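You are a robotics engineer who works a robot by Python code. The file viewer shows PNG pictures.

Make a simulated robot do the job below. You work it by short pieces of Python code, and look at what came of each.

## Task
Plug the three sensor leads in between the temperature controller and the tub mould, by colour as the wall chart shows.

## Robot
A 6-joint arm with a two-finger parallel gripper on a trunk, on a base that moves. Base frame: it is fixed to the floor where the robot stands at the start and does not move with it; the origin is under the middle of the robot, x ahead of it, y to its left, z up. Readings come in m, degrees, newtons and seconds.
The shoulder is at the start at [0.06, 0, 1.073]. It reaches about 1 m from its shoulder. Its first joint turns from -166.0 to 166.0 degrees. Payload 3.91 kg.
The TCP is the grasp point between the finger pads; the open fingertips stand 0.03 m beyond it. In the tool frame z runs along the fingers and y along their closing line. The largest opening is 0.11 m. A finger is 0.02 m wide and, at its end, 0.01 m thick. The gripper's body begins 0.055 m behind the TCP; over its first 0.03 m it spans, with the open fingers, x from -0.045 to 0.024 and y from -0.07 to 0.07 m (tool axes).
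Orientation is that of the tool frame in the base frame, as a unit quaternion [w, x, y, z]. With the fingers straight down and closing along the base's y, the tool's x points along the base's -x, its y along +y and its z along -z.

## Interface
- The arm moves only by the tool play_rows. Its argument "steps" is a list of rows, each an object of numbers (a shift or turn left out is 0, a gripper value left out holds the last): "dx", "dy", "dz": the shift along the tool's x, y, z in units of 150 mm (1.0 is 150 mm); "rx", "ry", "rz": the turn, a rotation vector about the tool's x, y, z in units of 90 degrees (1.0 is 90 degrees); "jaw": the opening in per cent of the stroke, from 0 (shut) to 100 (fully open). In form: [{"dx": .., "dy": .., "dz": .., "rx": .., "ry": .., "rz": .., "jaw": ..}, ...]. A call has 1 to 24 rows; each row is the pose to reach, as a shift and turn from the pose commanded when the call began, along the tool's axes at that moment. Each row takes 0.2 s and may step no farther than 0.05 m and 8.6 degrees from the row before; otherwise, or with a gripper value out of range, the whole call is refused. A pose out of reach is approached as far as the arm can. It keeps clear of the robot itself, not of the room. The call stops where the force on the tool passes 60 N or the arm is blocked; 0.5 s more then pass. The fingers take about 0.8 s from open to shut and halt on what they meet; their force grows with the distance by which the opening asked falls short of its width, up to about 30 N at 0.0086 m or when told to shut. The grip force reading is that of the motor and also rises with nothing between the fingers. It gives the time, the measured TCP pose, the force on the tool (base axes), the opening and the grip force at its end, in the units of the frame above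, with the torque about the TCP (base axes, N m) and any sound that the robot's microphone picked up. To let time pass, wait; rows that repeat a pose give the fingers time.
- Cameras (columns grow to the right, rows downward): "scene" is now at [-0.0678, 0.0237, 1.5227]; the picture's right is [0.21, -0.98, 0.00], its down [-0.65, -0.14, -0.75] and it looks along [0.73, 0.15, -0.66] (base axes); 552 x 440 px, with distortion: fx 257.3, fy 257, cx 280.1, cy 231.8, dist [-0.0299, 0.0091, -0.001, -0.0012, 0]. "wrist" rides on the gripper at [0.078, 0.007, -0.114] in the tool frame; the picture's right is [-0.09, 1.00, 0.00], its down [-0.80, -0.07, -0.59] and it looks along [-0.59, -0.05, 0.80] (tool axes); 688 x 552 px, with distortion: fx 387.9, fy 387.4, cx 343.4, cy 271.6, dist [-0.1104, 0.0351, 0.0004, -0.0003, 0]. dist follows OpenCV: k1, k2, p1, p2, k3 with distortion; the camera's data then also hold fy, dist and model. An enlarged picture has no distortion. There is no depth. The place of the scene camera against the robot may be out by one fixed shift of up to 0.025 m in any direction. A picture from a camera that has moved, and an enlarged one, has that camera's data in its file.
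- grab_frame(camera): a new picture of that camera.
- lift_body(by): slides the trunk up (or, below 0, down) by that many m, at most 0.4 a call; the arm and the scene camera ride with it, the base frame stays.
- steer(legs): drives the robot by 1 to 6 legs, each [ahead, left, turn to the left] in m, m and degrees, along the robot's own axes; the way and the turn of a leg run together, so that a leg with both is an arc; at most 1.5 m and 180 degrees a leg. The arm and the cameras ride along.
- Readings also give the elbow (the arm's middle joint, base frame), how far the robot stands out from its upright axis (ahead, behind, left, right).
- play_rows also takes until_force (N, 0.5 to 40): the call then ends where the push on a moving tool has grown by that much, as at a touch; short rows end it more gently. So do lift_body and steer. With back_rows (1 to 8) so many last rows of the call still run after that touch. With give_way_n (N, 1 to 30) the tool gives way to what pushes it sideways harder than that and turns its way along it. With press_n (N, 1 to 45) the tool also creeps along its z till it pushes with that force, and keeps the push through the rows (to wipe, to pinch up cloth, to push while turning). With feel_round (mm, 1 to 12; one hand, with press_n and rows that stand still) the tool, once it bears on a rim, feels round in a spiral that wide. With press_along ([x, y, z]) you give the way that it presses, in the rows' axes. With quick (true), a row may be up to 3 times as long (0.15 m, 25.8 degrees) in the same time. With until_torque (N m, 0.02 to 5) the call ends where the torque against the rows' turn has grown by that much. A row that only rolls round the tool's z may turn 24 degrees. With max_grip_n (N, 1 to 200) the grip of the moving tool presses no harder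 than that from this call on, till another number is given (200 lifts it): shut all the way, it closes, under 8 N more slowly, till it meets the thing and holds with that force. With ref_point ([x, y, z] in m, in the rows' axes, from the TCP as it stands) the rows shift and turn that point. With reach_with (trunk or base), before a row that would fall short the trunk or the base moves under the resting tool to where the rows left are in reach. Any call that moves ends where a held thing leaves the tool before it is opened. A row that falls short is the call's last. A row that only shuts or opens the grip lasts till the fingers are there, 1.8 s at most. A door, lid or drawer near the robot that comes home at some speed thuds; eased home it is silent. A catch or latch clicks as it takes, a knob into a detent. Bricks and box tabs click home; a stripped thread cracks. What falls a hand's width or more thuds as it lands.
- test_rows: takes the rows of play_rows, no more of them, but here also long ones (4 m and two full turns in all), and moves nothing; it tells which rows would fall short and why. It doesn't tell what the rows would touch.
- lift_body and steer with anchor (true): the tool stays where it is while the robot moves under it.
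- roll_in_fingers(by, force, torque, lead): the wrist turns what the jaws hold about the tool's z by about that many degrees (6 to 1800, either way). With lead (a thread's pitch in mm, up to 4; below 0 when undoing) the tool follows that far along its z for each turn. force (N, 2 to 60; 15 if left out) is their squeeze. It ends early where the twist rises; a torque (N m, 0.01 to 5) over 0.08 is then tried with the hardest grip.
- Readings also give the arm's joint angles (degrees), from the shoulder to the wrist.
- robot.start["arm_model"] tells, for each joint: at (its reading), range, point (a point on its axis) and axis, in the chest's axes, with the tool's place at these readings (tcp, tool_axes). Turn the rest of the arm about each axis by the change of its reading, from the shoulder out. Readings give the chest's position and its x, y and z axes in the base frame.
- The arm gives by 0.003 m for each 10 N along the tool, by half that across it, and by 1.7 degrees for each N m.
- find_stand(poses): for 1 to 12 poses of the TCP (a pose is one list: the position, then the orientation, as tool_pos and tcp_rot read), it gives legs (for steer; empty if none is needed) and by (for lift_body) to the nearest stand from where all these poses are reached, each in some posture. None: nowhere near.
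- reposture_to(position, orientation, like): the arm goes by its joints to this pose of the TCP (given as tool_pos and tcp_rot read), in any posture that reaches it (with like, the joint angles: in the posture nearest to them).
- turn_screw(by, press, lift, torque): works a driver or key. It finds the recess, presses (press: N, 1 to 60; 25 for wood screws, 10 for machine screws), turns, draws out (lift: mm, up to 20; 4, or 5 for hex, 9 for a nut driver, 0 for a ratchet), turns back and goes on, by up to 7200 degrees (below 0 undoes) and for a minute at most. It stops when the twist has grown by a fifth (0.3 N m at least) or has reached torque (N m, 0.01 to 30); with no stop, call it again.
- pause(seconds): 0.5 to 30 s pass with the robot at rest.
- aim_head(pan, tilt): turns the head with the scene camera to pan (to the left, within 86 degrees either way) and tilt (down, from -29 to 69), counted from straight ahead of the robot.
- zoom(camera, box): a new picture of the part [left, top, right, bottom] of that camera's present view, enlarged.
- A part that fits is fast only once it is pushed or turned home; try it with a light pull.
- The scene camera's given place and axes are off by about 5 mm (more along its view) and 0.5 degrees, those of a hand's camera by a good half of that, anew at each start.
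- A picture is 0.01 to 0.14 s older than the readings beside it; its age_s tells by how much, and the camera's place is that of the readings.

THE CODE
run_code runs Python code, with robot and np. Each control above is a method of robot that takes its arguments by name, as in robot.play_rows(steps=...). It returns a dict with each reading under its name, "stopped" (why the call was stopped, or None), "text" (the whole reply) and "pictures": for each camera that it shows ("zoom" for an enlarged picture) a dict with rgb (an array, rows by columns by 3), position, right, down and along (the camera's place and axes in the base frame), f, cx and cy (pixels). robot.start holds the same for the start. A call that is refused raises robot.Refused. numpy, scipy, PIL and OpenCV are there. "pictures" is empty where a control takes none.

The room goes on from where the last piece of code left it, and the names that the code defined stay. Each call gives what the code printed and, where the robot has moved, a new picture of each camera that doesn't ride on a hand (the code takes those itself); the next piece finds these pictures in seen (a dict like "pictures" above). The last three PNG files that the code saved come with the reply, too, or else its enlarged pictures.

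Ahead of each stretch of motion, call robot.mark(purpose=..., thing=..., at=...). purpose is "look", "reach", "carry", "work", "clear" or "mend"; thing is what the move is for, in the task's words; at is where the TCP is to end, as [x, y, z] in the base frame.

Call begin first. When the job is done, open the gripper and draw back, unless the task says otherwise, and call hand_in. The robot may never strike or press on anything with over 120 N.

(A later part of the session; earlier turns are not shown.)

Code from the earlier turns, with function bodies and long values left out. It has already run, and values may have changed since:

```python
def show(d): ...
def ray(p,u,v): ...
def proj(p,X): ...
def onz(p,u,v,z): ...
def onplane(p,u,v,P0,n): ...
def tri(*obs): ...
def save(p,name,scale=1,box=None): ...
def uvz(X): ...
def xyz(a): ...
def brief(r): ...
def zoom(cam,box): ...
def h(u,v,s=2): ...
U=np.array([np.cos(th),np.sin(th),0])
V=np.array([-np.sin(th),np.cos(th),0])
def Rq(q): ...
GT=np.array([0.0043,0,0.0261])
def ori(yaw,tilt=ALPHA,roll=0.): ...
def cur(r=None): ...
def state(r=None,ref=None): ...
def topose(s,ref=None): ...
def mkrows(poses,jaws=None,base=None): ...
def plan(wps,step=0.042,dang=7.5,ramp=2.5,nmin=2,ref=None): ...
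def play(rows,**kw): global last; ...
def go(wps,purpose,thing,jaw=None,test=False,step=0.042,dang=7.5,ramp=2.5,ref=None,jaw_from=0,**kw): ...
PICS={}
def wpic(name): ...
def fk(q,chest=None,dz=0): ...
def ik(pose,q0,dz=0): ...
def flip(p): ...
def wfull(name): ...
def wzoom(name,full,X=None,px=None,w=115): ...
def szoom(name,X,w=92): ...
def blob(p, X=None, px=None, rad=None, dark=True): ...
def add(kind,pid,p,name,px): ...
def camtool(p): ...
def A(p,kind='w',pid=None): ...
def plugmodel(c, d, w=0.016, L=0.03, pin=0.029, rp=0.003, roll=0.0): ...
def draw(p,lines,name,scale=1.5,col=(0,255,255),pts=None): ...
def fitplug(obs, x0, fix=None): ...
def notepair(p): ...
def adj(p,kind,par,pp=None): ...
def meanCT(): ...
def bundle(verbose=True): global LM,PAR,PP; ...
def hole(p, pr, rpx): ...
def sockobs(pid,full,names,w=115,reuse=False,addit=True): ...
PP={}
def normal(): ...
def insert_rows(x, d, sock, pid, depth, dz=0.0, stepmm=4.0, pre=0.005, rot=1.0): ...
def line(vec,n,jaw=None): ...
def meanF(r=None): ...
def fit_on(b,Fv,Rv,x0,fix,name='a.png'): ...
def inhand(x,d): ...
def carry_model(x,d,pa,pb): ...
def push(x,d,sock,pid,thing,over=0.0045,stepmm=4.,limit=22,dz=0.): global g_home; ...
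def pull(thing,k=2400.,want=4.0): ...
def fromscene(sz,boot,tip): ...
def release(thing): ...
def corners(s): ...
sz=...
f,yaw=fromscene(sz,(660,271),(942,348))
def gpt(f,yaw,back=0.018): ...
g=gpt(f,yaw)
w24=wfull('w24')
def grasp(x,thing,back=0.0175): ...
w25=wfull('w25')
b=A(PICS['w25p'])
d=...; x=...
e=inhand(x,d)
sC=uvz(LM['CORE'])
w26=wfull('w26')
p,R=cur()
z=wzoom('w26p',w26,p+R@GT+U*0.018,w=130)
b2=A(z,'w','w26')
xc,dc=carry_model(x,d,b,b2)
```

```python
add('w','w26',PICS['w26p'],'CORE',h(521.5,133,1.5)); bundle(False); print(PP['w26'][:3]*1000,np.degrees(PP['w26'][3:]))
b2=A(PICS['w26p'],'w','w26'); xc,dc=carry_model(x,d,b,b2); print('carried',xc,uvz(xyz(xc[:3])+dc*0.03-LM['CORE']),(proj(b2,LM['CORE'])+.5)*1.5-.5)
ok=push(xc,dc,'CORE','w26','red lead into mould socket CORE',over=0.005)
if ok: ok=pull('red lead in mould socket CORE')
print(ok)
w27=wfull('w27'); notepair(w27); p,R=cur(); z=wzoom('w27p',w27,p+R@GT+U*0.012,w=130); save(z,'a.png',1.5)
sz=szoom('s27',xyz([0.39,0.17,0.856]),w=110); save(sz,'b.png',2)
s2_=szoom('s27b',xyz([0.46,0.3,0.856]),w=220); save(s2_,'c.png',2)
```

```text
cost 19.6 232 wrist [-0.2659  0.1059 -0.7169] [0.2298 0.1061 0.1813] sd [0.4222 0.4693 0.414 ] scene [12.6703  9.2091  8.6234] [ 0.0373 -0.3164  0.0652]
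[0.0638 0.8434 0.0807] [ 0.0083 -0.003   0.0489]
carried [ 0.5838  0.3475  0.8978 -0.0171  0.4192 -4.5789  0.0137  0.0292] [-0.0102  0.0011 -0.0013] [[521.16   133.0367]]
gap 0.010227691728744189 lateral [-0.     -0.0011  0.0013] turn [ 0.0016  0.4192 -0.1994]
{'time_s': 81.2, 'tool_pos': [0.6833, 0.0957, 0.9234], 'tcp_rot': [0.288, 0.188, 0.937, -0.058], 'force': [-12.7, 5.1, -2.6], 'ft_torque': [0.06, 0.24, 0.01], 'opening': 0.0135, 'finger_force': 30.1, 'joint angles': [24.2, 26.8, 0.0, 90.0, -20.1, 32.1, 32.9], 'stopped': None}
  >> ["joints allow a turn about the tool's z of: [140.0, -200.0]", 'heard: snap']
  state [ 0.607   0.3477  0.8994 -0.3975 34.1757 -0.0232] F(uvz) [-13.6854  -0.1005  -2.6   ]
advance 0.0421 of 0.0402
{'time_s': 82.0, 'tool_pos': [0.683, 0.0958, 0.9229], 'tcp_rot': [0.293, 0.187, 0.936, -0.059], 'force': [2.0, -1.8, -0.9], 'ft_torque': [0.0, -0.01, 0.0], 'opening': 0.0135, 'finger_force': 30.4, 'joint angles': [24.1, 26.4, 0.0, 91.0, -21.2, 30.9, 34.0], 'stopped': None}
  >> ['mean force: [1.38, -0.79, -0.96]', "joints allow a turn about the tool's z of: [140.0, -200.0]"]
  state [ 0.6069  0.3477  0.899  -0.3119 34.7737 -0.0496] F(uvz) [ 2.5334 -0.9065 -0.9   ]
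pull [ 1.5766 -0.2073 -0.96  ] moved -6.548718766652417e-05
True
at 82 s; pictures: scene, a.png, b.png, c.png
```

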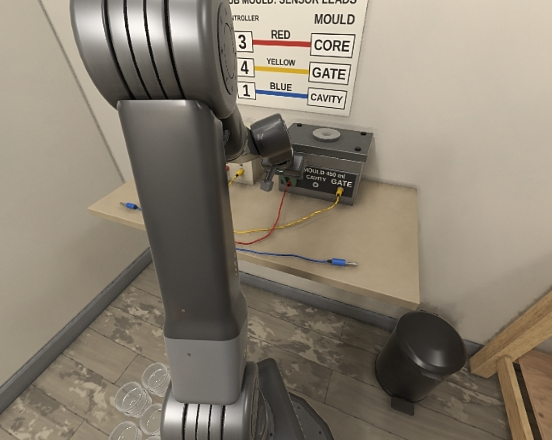

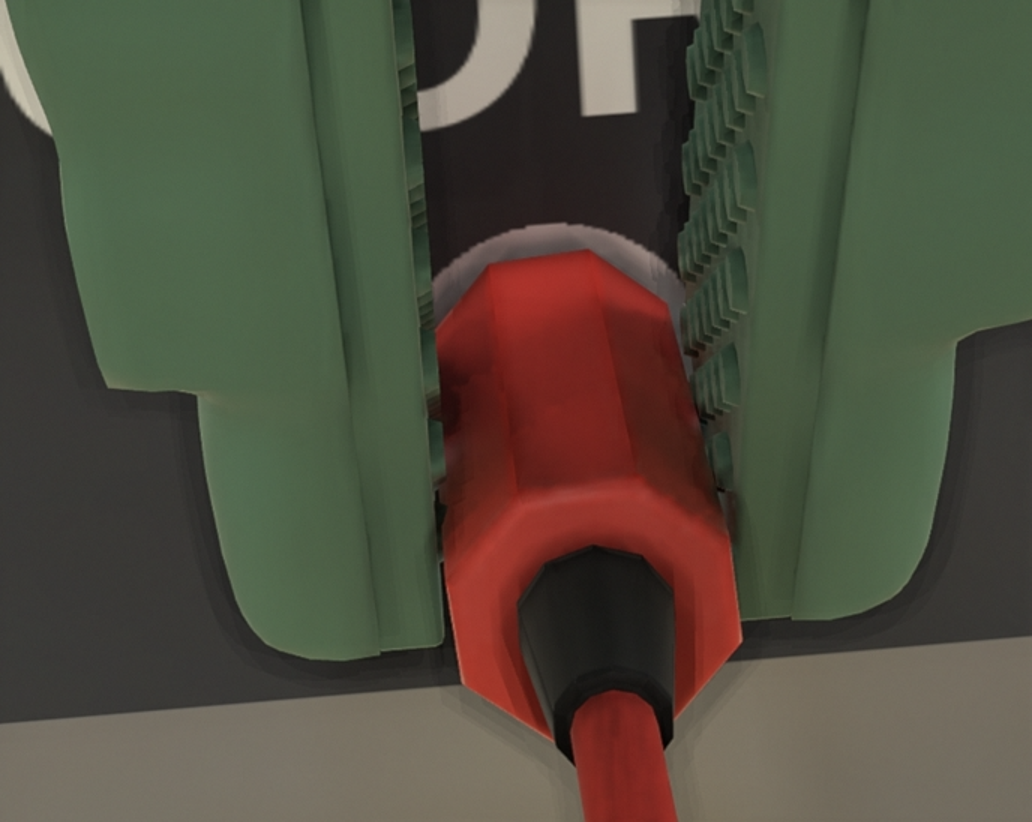

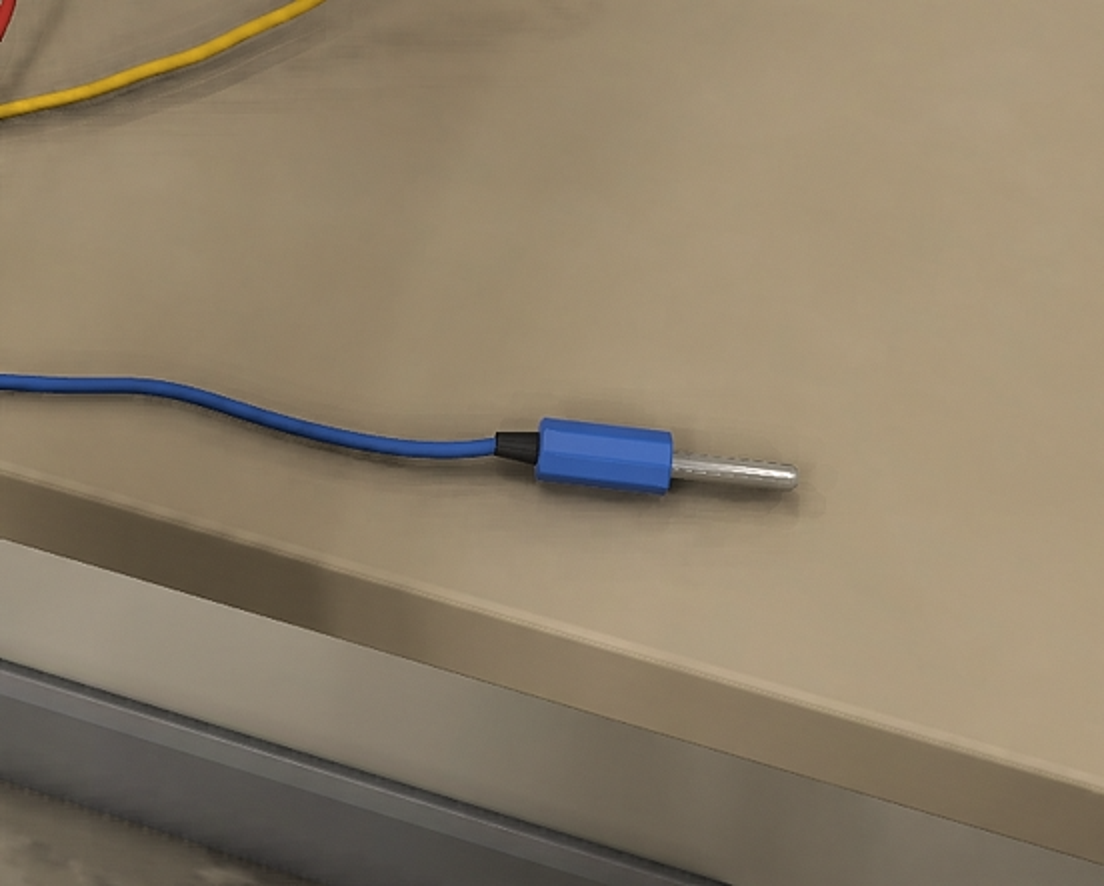

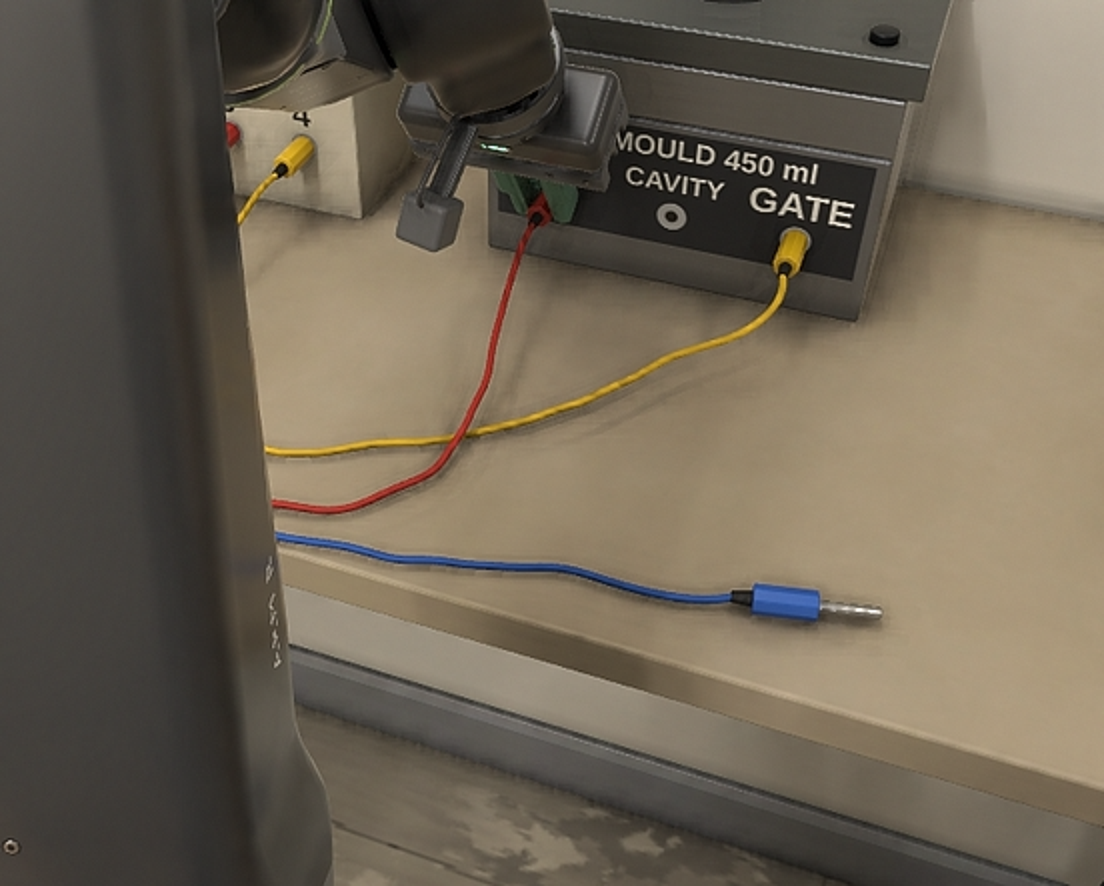

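```python
f,yaw=fromscene(sz,(496,445),(798,478))
release('red lead, right plug')
g=gpt(f,yaw)
wps=[[0.535,0.31,0.945,-14,35],[0.42,0.19,0.925,yaw+14,35],[g[0],g[1],0.884,yaw,35]]
S=plan(wps,0.035,7.5); t=robot.test_rows(steps=mkrows([topose(s) for s in S]))['text']; print(t)
if 'short' not in t:
    go(wps,'reach','blue lead, right plug',jaw=29,step=0.035,dang=7.5)
    w28=wfull('w28'); notepair(w28); save(w28,'a.png',2)
    z=wzoom('w28p',w28,xyz(f),w=130); save(z,'b.png',1.5)
```

```text
front (array([0.3841, 0.1331, 0.8565]), np.float64(-77.92404014389149)) len 0.0694884938114617
{'time_s': 83.7, 'tool_pos': [0.6601, 0.1041, 0.9518], 'tcp_rot': [0.293, 0.187, 0.936, -0.059], 'force': [-0.1, 0.7, -0.1], 'ft_torque': [0.01, -0.04, 0.02], 'opening': 0.0333, 'finger_force': 0.0, 'joint angles': [23.1, 22.0, 0.0, 91.9, -20.1, 34.5, 33.2], 'stopped': None}
  >> ["joints allow a turn about the tool's z of: [140.0, -200.0]"]
  state [ 0.5826  0.3467  0.9279 -0.3119 34.7737 -0.0496] F(uvz) [-0.3581  0.6097 -0.1   ]
every row is in reach
{'time_s': 87.3, 'tool_pos': [0.4124, 0.0068, 0.9067], 'tcp_rot': [0.195, 0.731, 0.612, -0.23], 'force': [-0.3, 0.1, 1.2], 'ft_torque': [0.0, 0.01, -0.02], 'opening': 0.0323, 'finger_force': 0.1, 'joint angles': [31.3, 12.9, 0.0, 115.8, -42.3, 58.6, 114.3], 'stopped': None}
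  >> ["joints allow a turn about the tool's z of: [50.0, -280.0]"]
  state [  0.3815   0.1516   0.8829 -77.7625  35.1025   0.2046] F(uvz) [-0.3155 -0.0213  1.2   ]
at 87 s; pictures: scene, a.png, b.png
```

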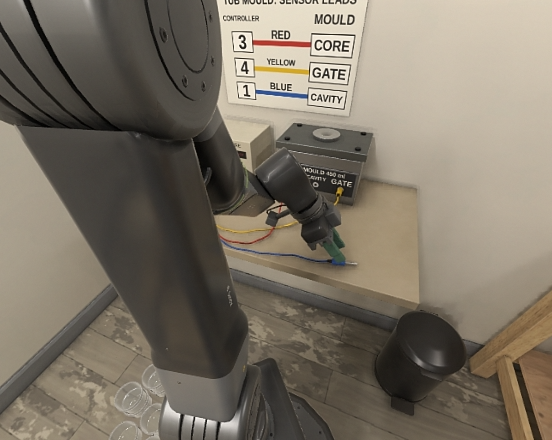

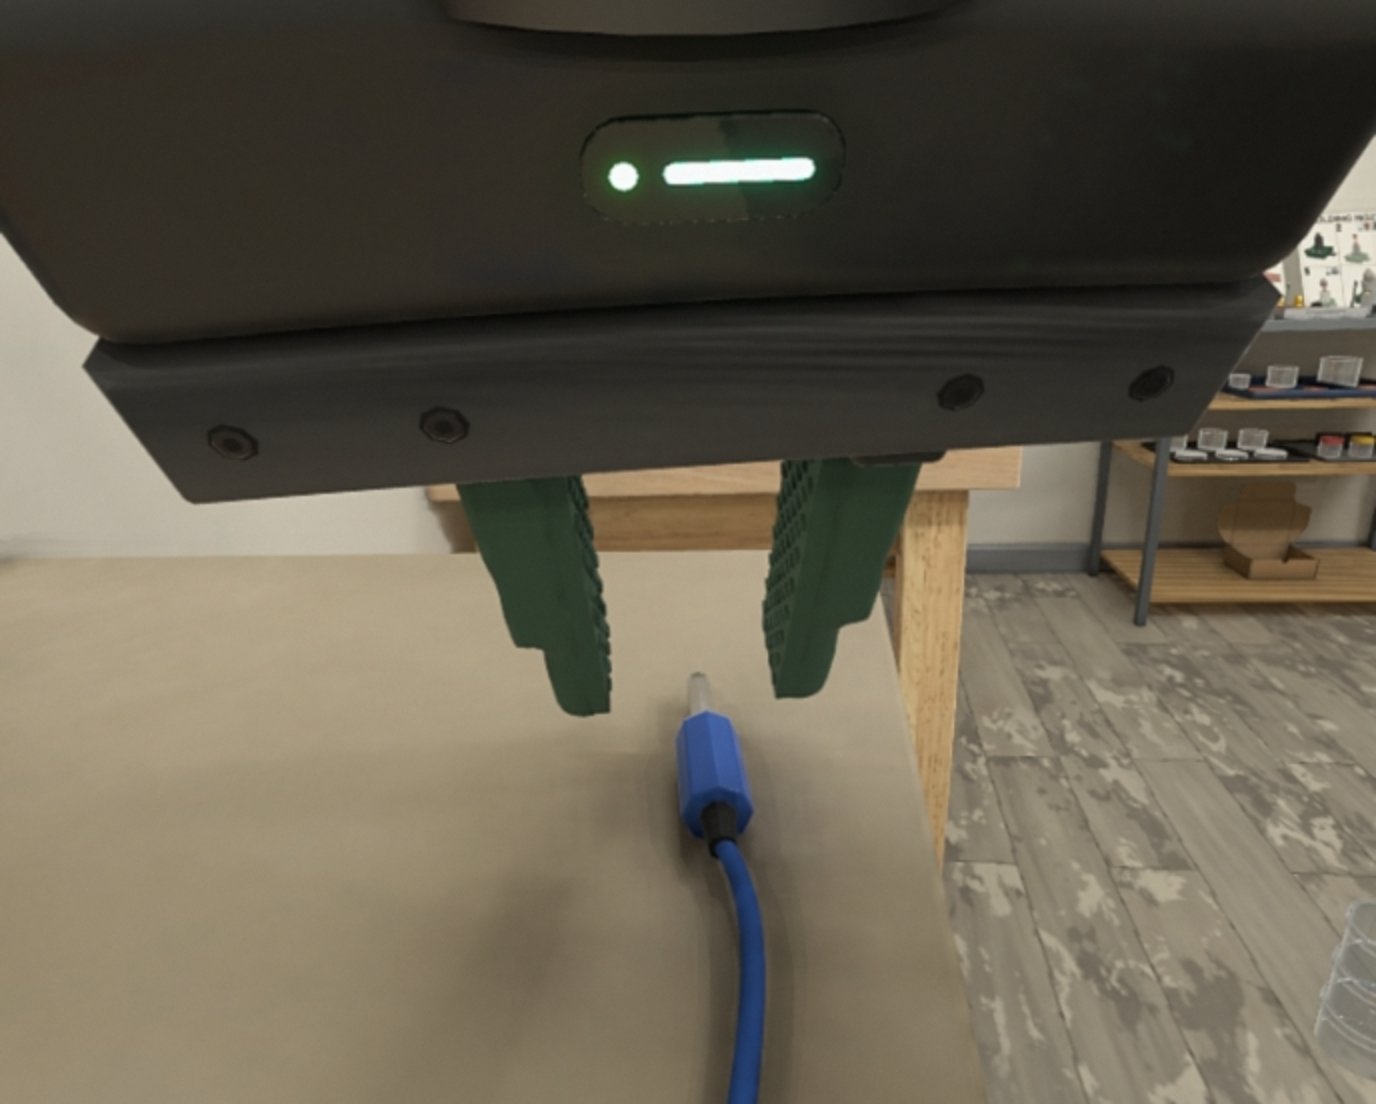

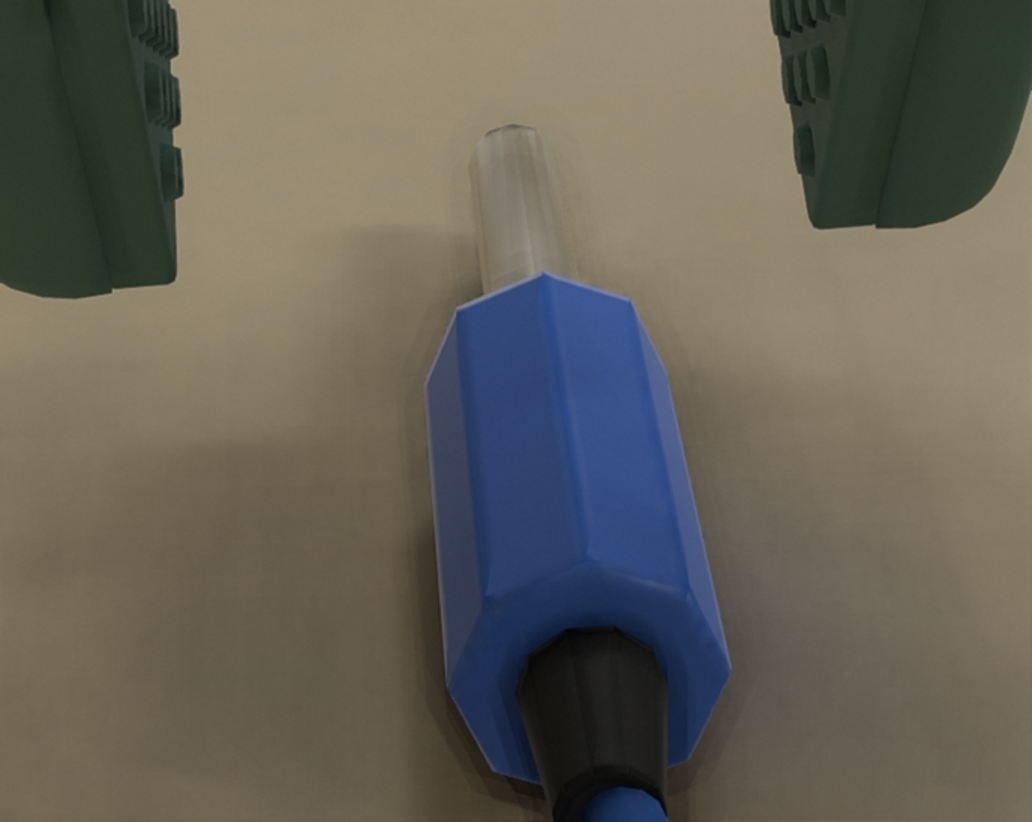

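```python
b=A(PICS['w28p'])
x,d=fit_on(b,{0:(426,384),1:(457,309),2:(543,272),3:(630,300),4:(666,372)},{0:(447,686),1:(485,600),2:(587,558),3:(690,592),4:(731,670),5:(688,759),7:(494,771)},[f[0],f[1],0.856,yaw,0,-20,0.0137,0.0292],{4:(0,0.2)},'c.png')
grasp(x,'blue lead, right plug',0.018)
w29=wfull('w29'); notepair(w29); p,R=cur(); z=wzoom('w29p',w29,p+R@GT-V*0.008,w=130); save(z,'a.png',1.5)
```

```text
fit [  0.3823   0.1335   0.8576 -78.6538   0.0074 -20.6685   0.0137   0.0292] rms 0.8142656859987034
{'time_s': 89.2, 'tool_pos': [0.4101, 0.006, 0.8823], 'tcp_rot': [0.19, 0.736, 0.606, -0.234], 'force': [-0.1, -0.4, -0.4], 'ft_torque': [-0.02, -0.02, 0.01], 'opening': 0.0137, 'finger_force': 30.0, 'joint angles': [31.5, 15.7, 0.0, 117.9, -44.1, 55.8, 118.4], 'stopped': None}
  >> ['mean force: [0.08, -0.33, -0.09]', "joints allow a turn about the tool's z of: [50.0, -290.0]"]
  state [  0.3793   0.1499   0.8585 -78.8372  35.0894  -0.2251] F(uvz) [ 0.0593 -0.408  -0.4   ]
at 89 s; pictures: scene, c.png, a.png
```

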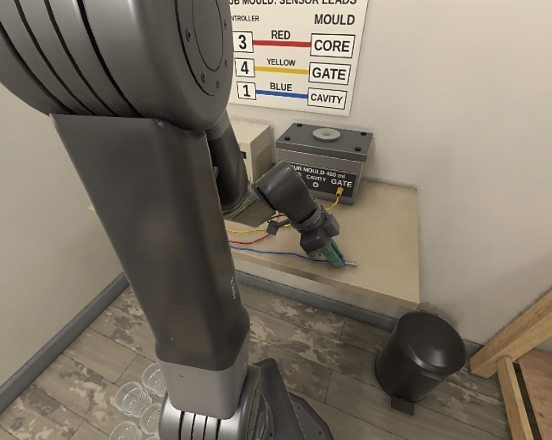

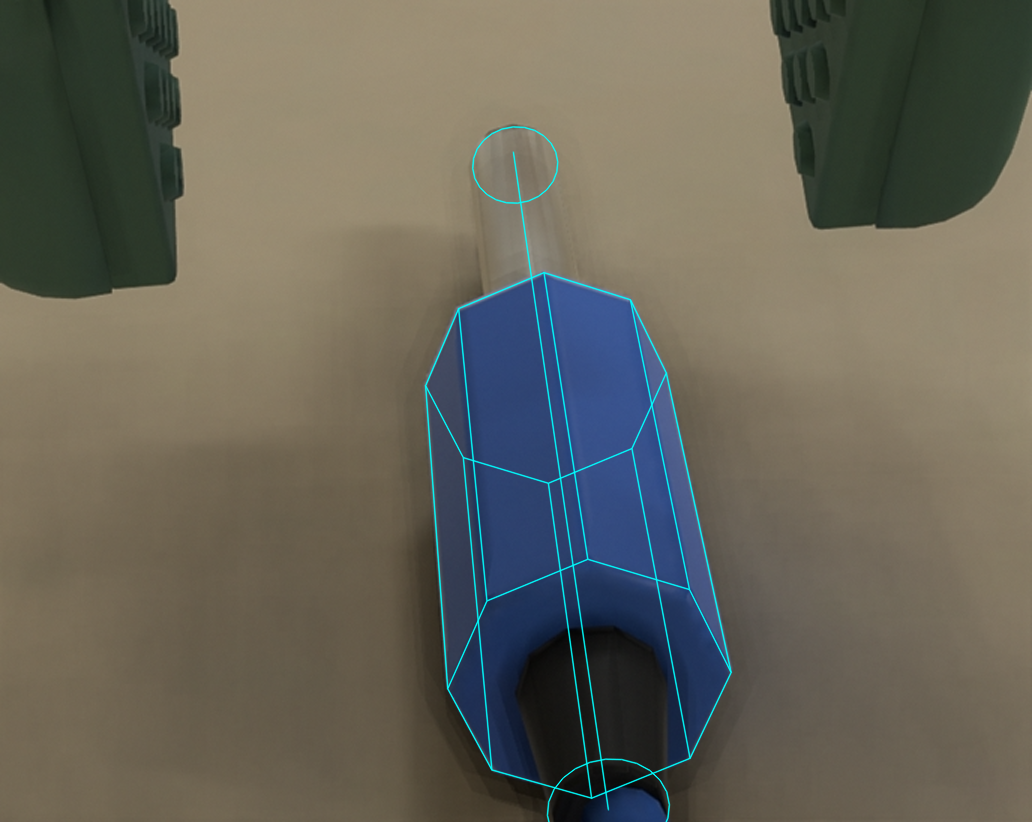

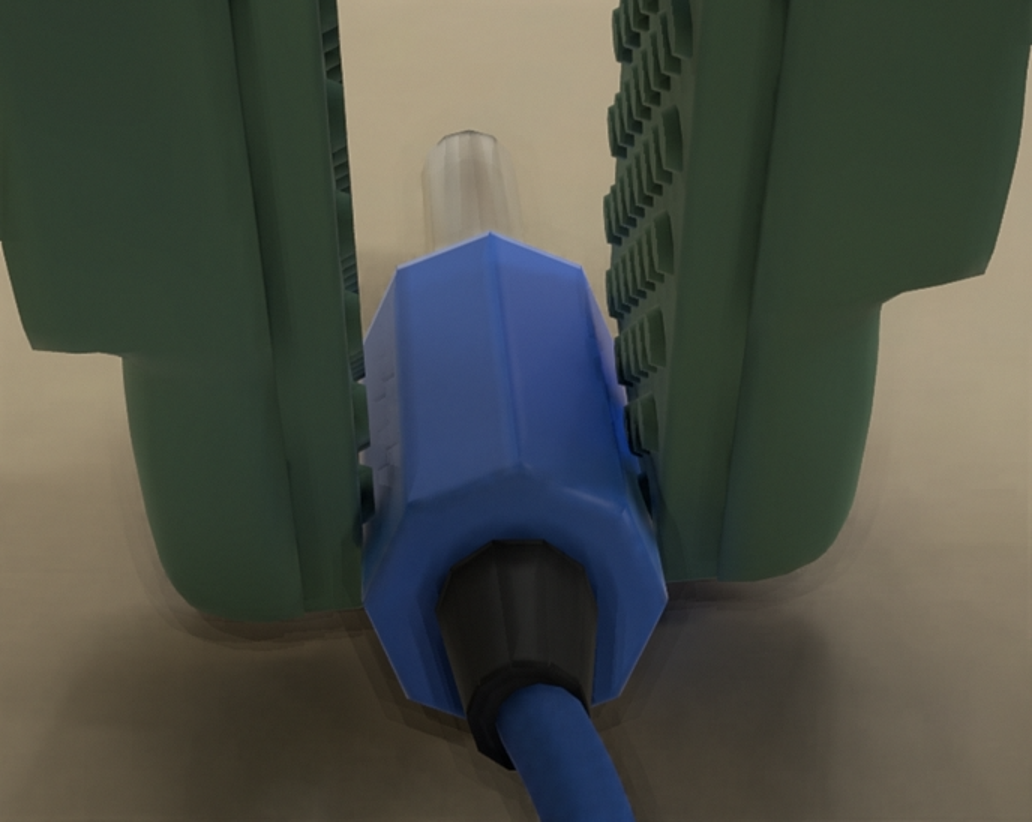

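```python
b=A(PICS['w29p'])
x,d=fit_on(b,{1:(397,268),2:(490,232),3:(582,266)},{0:(363,603),1:(408,503),2:(520,463),3:(627,503),4:(668,598),5:(621,695),7:(408,698)},[0.382,0.133,0.857,-79,0,-20,0.0137,0.0292],{},'c.png')
e=inhand(x,d); assert e[0]>0.0145
sC=uvz(LM['CAVITY'])
wps=[[0.392,0.153,0.888,-72,35],[0.45,0.19,0.925,-40,35],[0.515,0.252,0.92,-9,35],[sC[0]-e[0]-0.030-0.014,sC[1]-e[1],sC[2]-e[2],-0.2,35]]
S=plan(wps,0.03,7); t=robot.test_rows(steps=mkrows([topose(s) for s in S]))['text']; print(t); assert 'short' not in t
go(wps,'carry','blue lead, right plug',step=0.03,dang=7)
w30=wfull('w30'); notepair(w30); save(w30,'a.png',2)
p,R=cur(); z=wzoom('w30p',w30,p+R@GT+U*0.022,w=130)
b2=A(z); xc,dc=carry_model(x,d,b,b2); print('carried',xc,uvz(xyz(xc[:3])+dc*0.03-LM['CAVITY']),(proj(b2,LM['CAVITY'])+.5)*1.5-.5)
draw(b2,plugmodel(xyz(xc[:3]),dc,x[6],x[7],pin=0.03,roll=x[5]),'b.png')
```

```text
fit [  0.3819   0.1336   0.8572 -80.1596  -0.3897 -18.8753   0.0137   0.0292] rms 0.42540459941082787
front rel G: fwd 0.0164 left -0.0005 up -0.0013; yaw -1.32 pitch -0.48
every row is in reach
{'time_s': 93.2, 'tool_pos': [0.6135, 0.0431, 0.9249], 'tcp_rot': [0.295, 0.186, 0.935, -0.059], 'force': [0.0, 0.3, 0.0], 'ft_torque': [0.0, 0.0, -0.01], 'opening': 0.0137, 'finger_force': 30.0, 'joint angles': [32.0, 20.4, 0.0, 98.1, -13.5, 27.6, 20.9], 'stopped': None}
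  >> ["joints allow a turn about the tool's z of: [150.0, -190.0]"]
  state [ 0.5627  0.2726  0.9011 -0.2127 35.0285 -0.0338] F(uvz) [-0.1138  0.2776  0.    ]
carried [  0.5806   0.2715   0.8994  -1.5085  -0.5002 -18.8753   0.0137   0.0292] [-0.0131 -0.0006 -0.0002] [[500.8005 195.1266]]
at 93 s; pictures: scene, c.png, a.png, b.png
```

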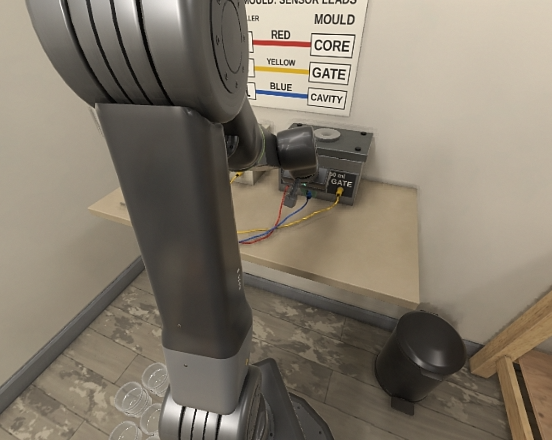

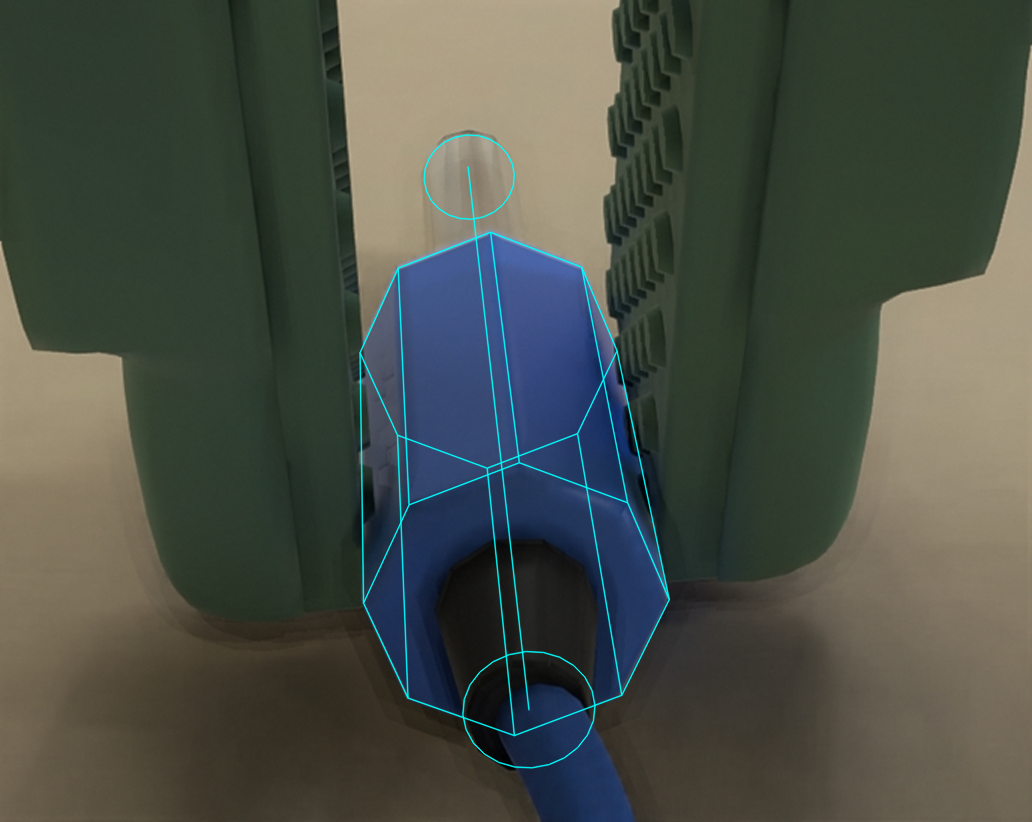

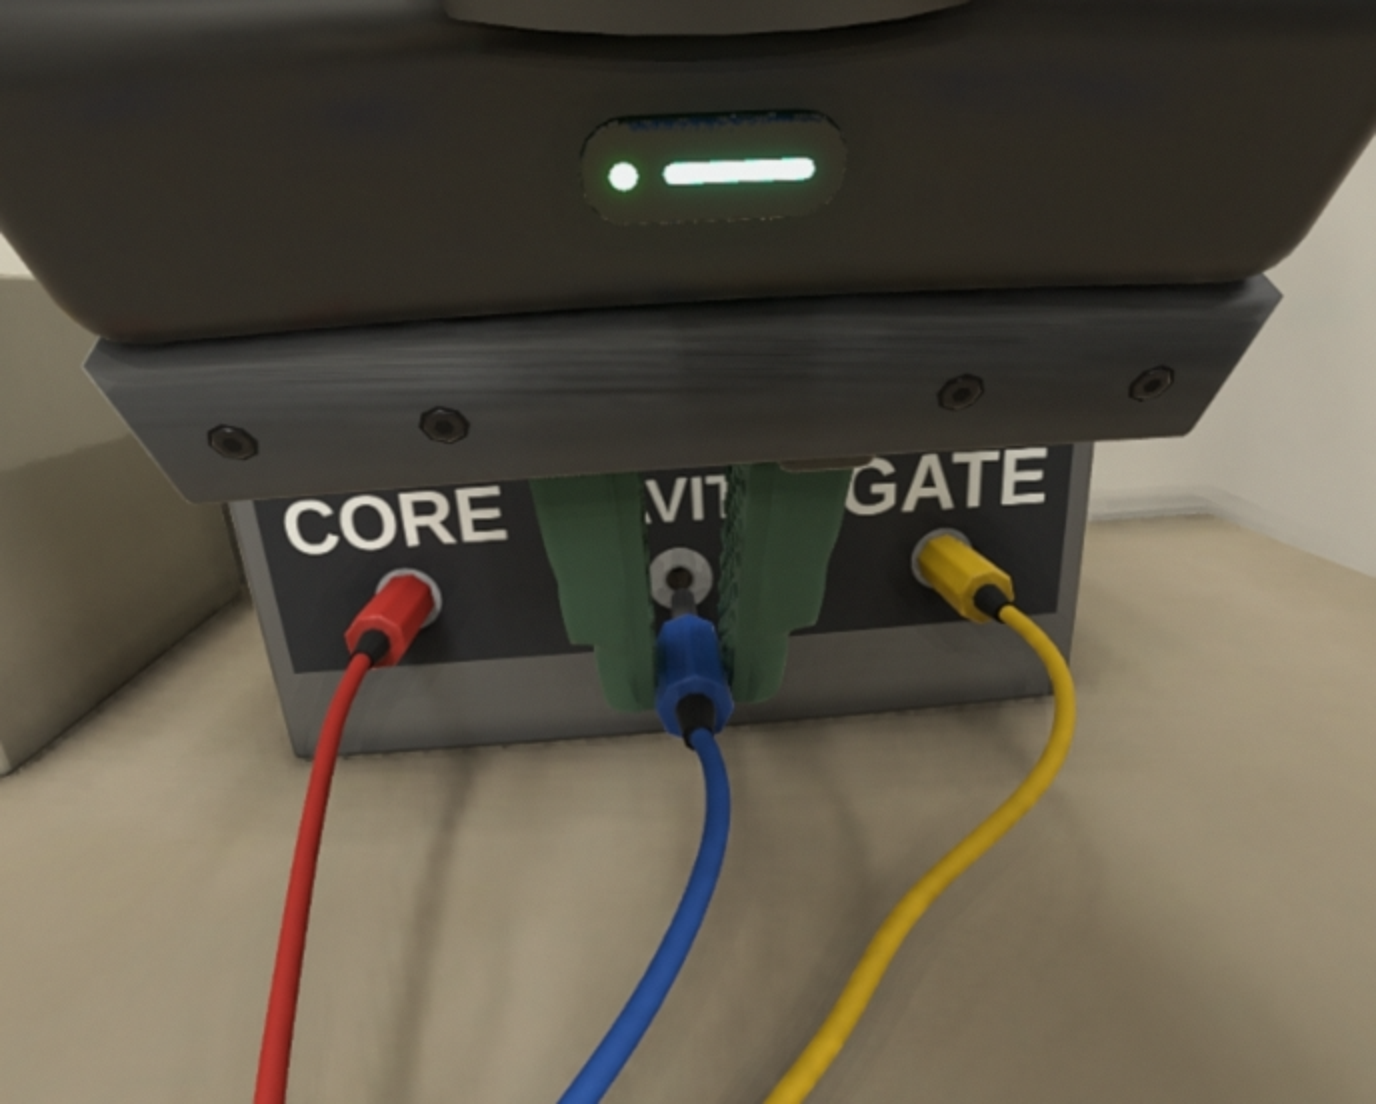

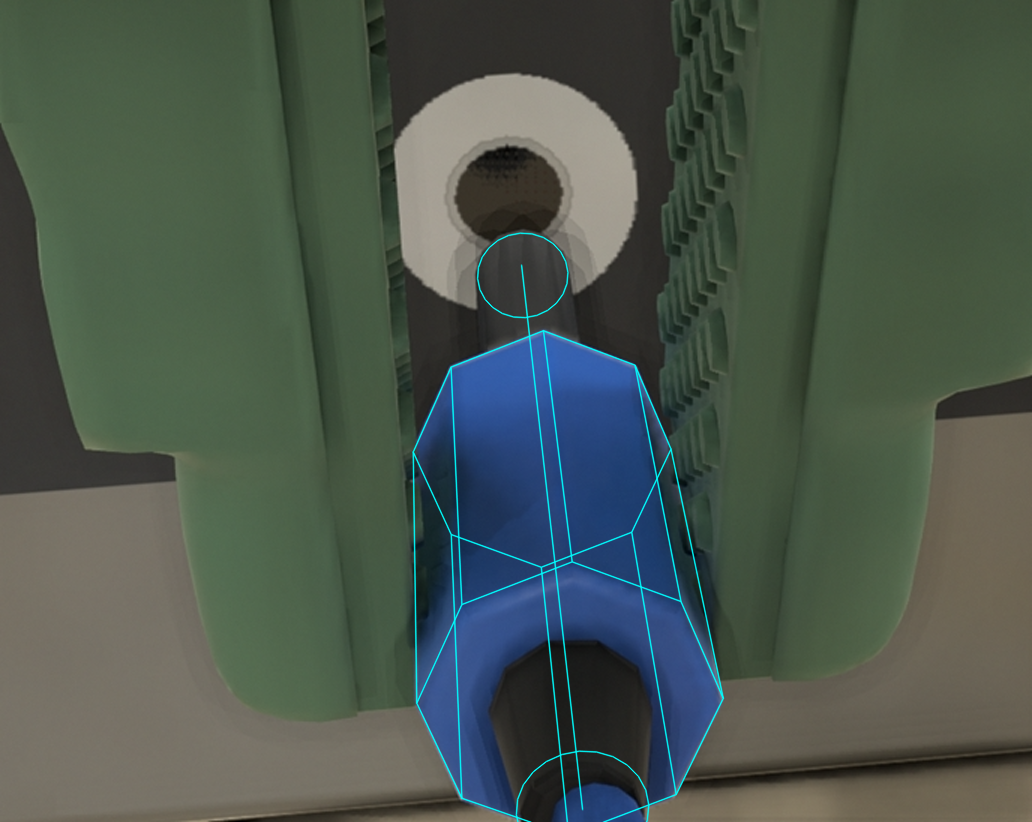

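```python
add('w','w30',PICS['w30p'],'CAVITY',h(508.5,195,1.5)); bundle(False)
b2=A(PICS['w30p'],'w','w30'); xc,dc=carry_model(x,d,b,b2); print('carried',xc,uvz(xyz(xc[:3])+dc*0.03-LM['CAVITY']))
ok=push(xc,dc,'CAVITY','w30','blue lead into mould socket CAVITY',over=0.005)
if ok: ok=pull('blue lead in mould socket CAVITY',k=2200.)
print(ok)
w31=wfull('w31'); notepair(w31); p,R=cur(); z=wzoom('w31p',w31,p+R@GT+U*0.012,w=130); save(z,'a.png',1.5)
sz=szoom('s31',xyz([0.39,0.76,0.856]),w=92); save(sz,'b.png',2)
```

```text
cost 19.9 240 wrist [-0.2103  0.0765 -0.7208] [0.232  0.112  0.1809] sd [0.4215 0.4687 0.4108] scene [12.7404  9.2682  8.4804] [ 0.0375 -0.3197  0.0632]
carried [  0.5806   0.272    0.8994  -1.4647  -0.5    -18.8753   0.0137   0.0292] [-0.0131 -0.     -0.0002]
gap 0.013127826379636968 lateral [0.     0.0001 0.0002] turn [-0.0019 -0.5     1.2508]
{'time_s': 96.1, 'tool_pos': [0.6523, 0.0248, 0.9249], 'tcp_rot': [0.296, 0.177, 0.937, -0.054], 'force': [-13.2, 4.9, 0.8], 'ft_torque': [0.09, 0.24, -0.05], 'opening': 0.0137, 'finger_force': 30.0, 'joint angles': [33.5, 25.4, 0.0, 90.1, -8.7, 30.1, 14.3], 'stopped': None}
  >> ["joints allow a turn about the tool's z of: [150.0, -180.0]", 'heard: snap']
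  state [ 0.6056  0.2707  0.9011  0.9705 35.0241  0.2056] F(uvz) [-14.0721  -0.4753   0.8   ]
advance 0.0428 of 0.0431
{'time_s': 97.0, 'tool_pos': [0.6527, 0.0252, 0.9255], 'tcp_rot': [0.302, 0.176, 0.935, -0.054], 'force': [3.6, -1.6, 0.6], 'ft_torque': [-0.01, -0.1, -0.02], 'opening': 0.0137, 'finger_force': 29.6, 'joint angles': [33.5, 25.0, 0.0, 91.2, -9.4, 28.6, 15.0], 'stopped': None}
  >> ['mean force: [3.7, -1.52, 1.41]', "joints allow a turn about the tool's z of: [150.0, -180.0]"]
  state [ 0.6061  0.2713  0.9018  1.0777 35.7432  0.3053] F(uvz) [ 3.9379 -0.1143  0.6   ]
pull [ 4.     -0.0023  1.41  ] moved 0.0005152342172032309
True
at 97 s; pictures: scene, a.png, b.png
```

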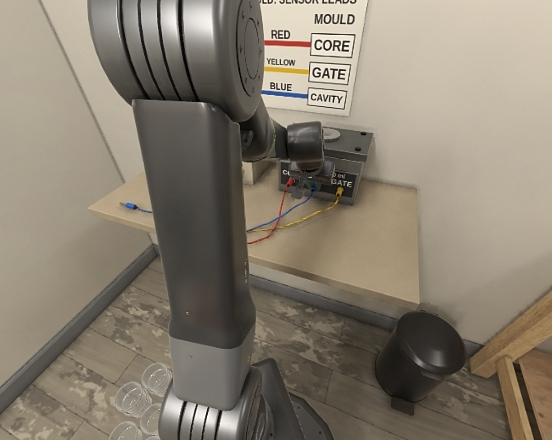

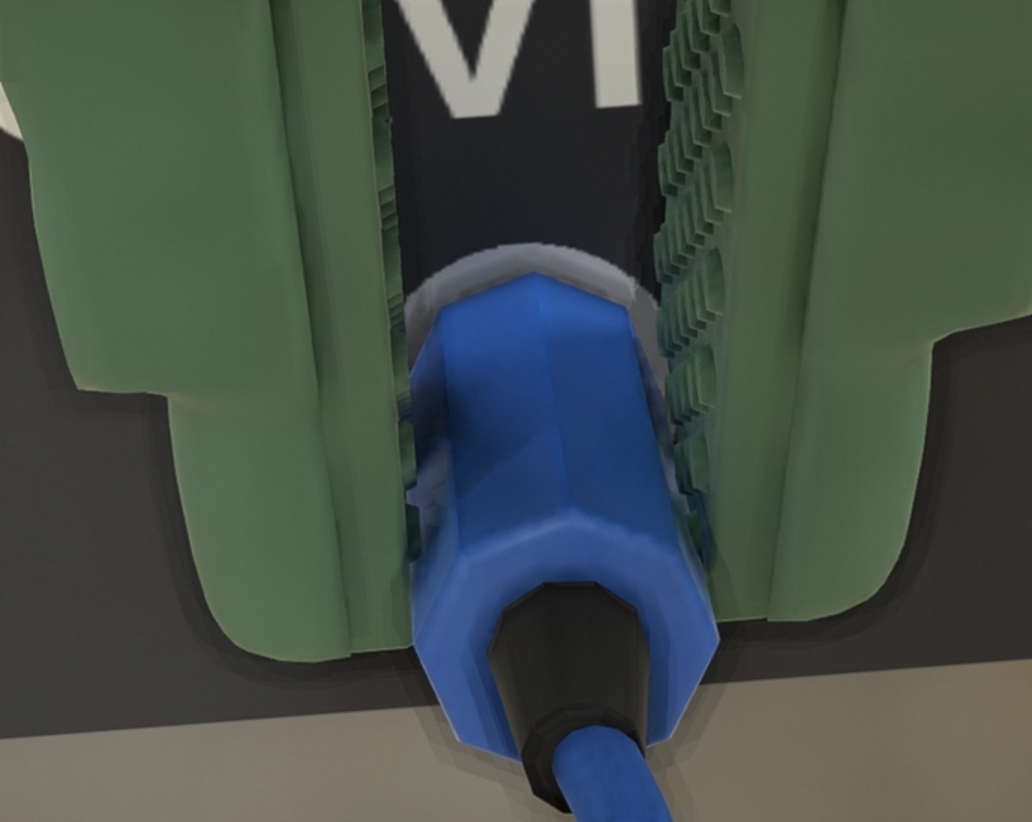

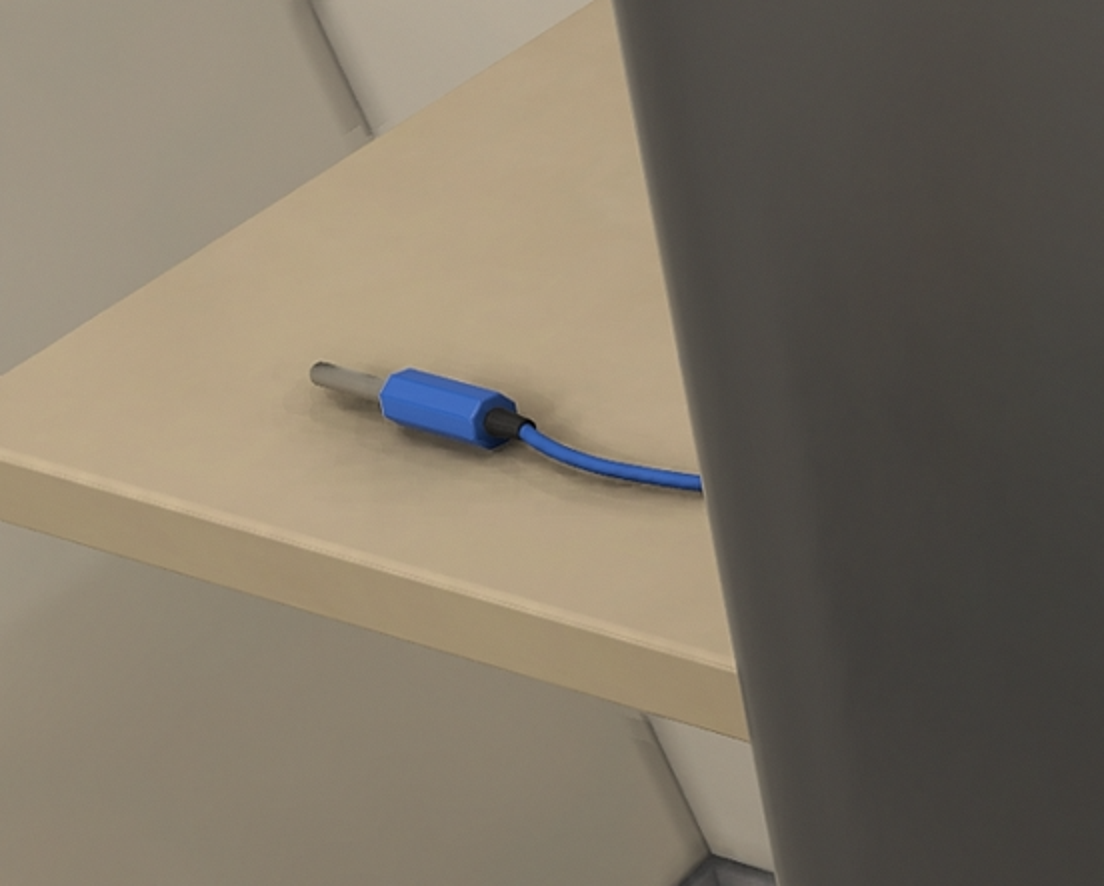

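```python
f,yaw=fromscene(sz,(527,429),(311,371))
release('blue lead, right plug')
g=gpt(f,yaw)
wps=[[0.545,0.33,0.955,10,35],[0.45,0.58,0.955,55,35],[0.392,0.73,0.915,yaw-6,35],[g[0],g[1],0.884,yaw,35]]
S=plan(wps,0.04,7.5); t=robot.test_rows(steps=mkrows([topose(s) for s in S]))['text']; print(len(S),t); assert 'short' not in t
go(wps,'reach','blue lead, left plug',jaw=29,step=0.04,dang=7.5)
w32=wfull('w32'); notepair(w32); save(w32,'a.png',2)
z=wzoom('w32p',w32,xyz(f),w=130); save(z,'b.png',1.5)
s2_=szoom('s32b',xyz([0.48,0.38,0.856]),w=200); save(s2_,'c.png',2)
```

```text
front (array([0.3846, 0.7891, 0.8565]), np.float64(89.79958546763773)) len 0.07123742223609016
{'time_s': 98.7, 'tool_pos': [0.6314, 0.0348, 0.9526], 'tcp_rot': [0.303, 0.177, 0.935, -0.054], 'force': [0.4, -1.0, -0.3], 'ft_torque': [0.03, -0.01, 0.0], 'opening': 0.0327, 'finger_force': 0.1, 'joint angles': [32.9, 20.4, 0.0, 92.4, -9.2, 32.0, 15.0], 'stopped': None}
  >> ["joints allow a turn about the tool's z of: [150.0, -180.0]"]
  state [ 0.5828  0.2721  0.9289  0.9773 35.8436  0.3598] F(uvz) [ 0.7495 -0.7734 -0.3   ]
17 every row is in reach
{'time_s': 103.2, 'tool_pos': [0.6432, 0.5569, 0.9048], 'tcp_rot': [0.245, -0.532, 0.793, 0.168], 'force': [-0.2, 0.0, -0.4], 'ft_torque': [0.0, -0.01, 0.01], 'opening': 0.0327, 'finger_force': 0.0, 'joint angles': [-10.4, 34.1, 0.0, 73.3, 28.0, 47.3, -51.6], 'stopped': None}
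  >> ["joints allow a turn about the tool's z of: [220.0, -120.0]"]
  state [ 0.3836  0.7706  0.8809 90.1158 34.5595  0.3304] F(uvz) [-0.185  -0.0759 -0.4   ]
at 103 s; pictures: scene, a.png, b.png, c.png
```

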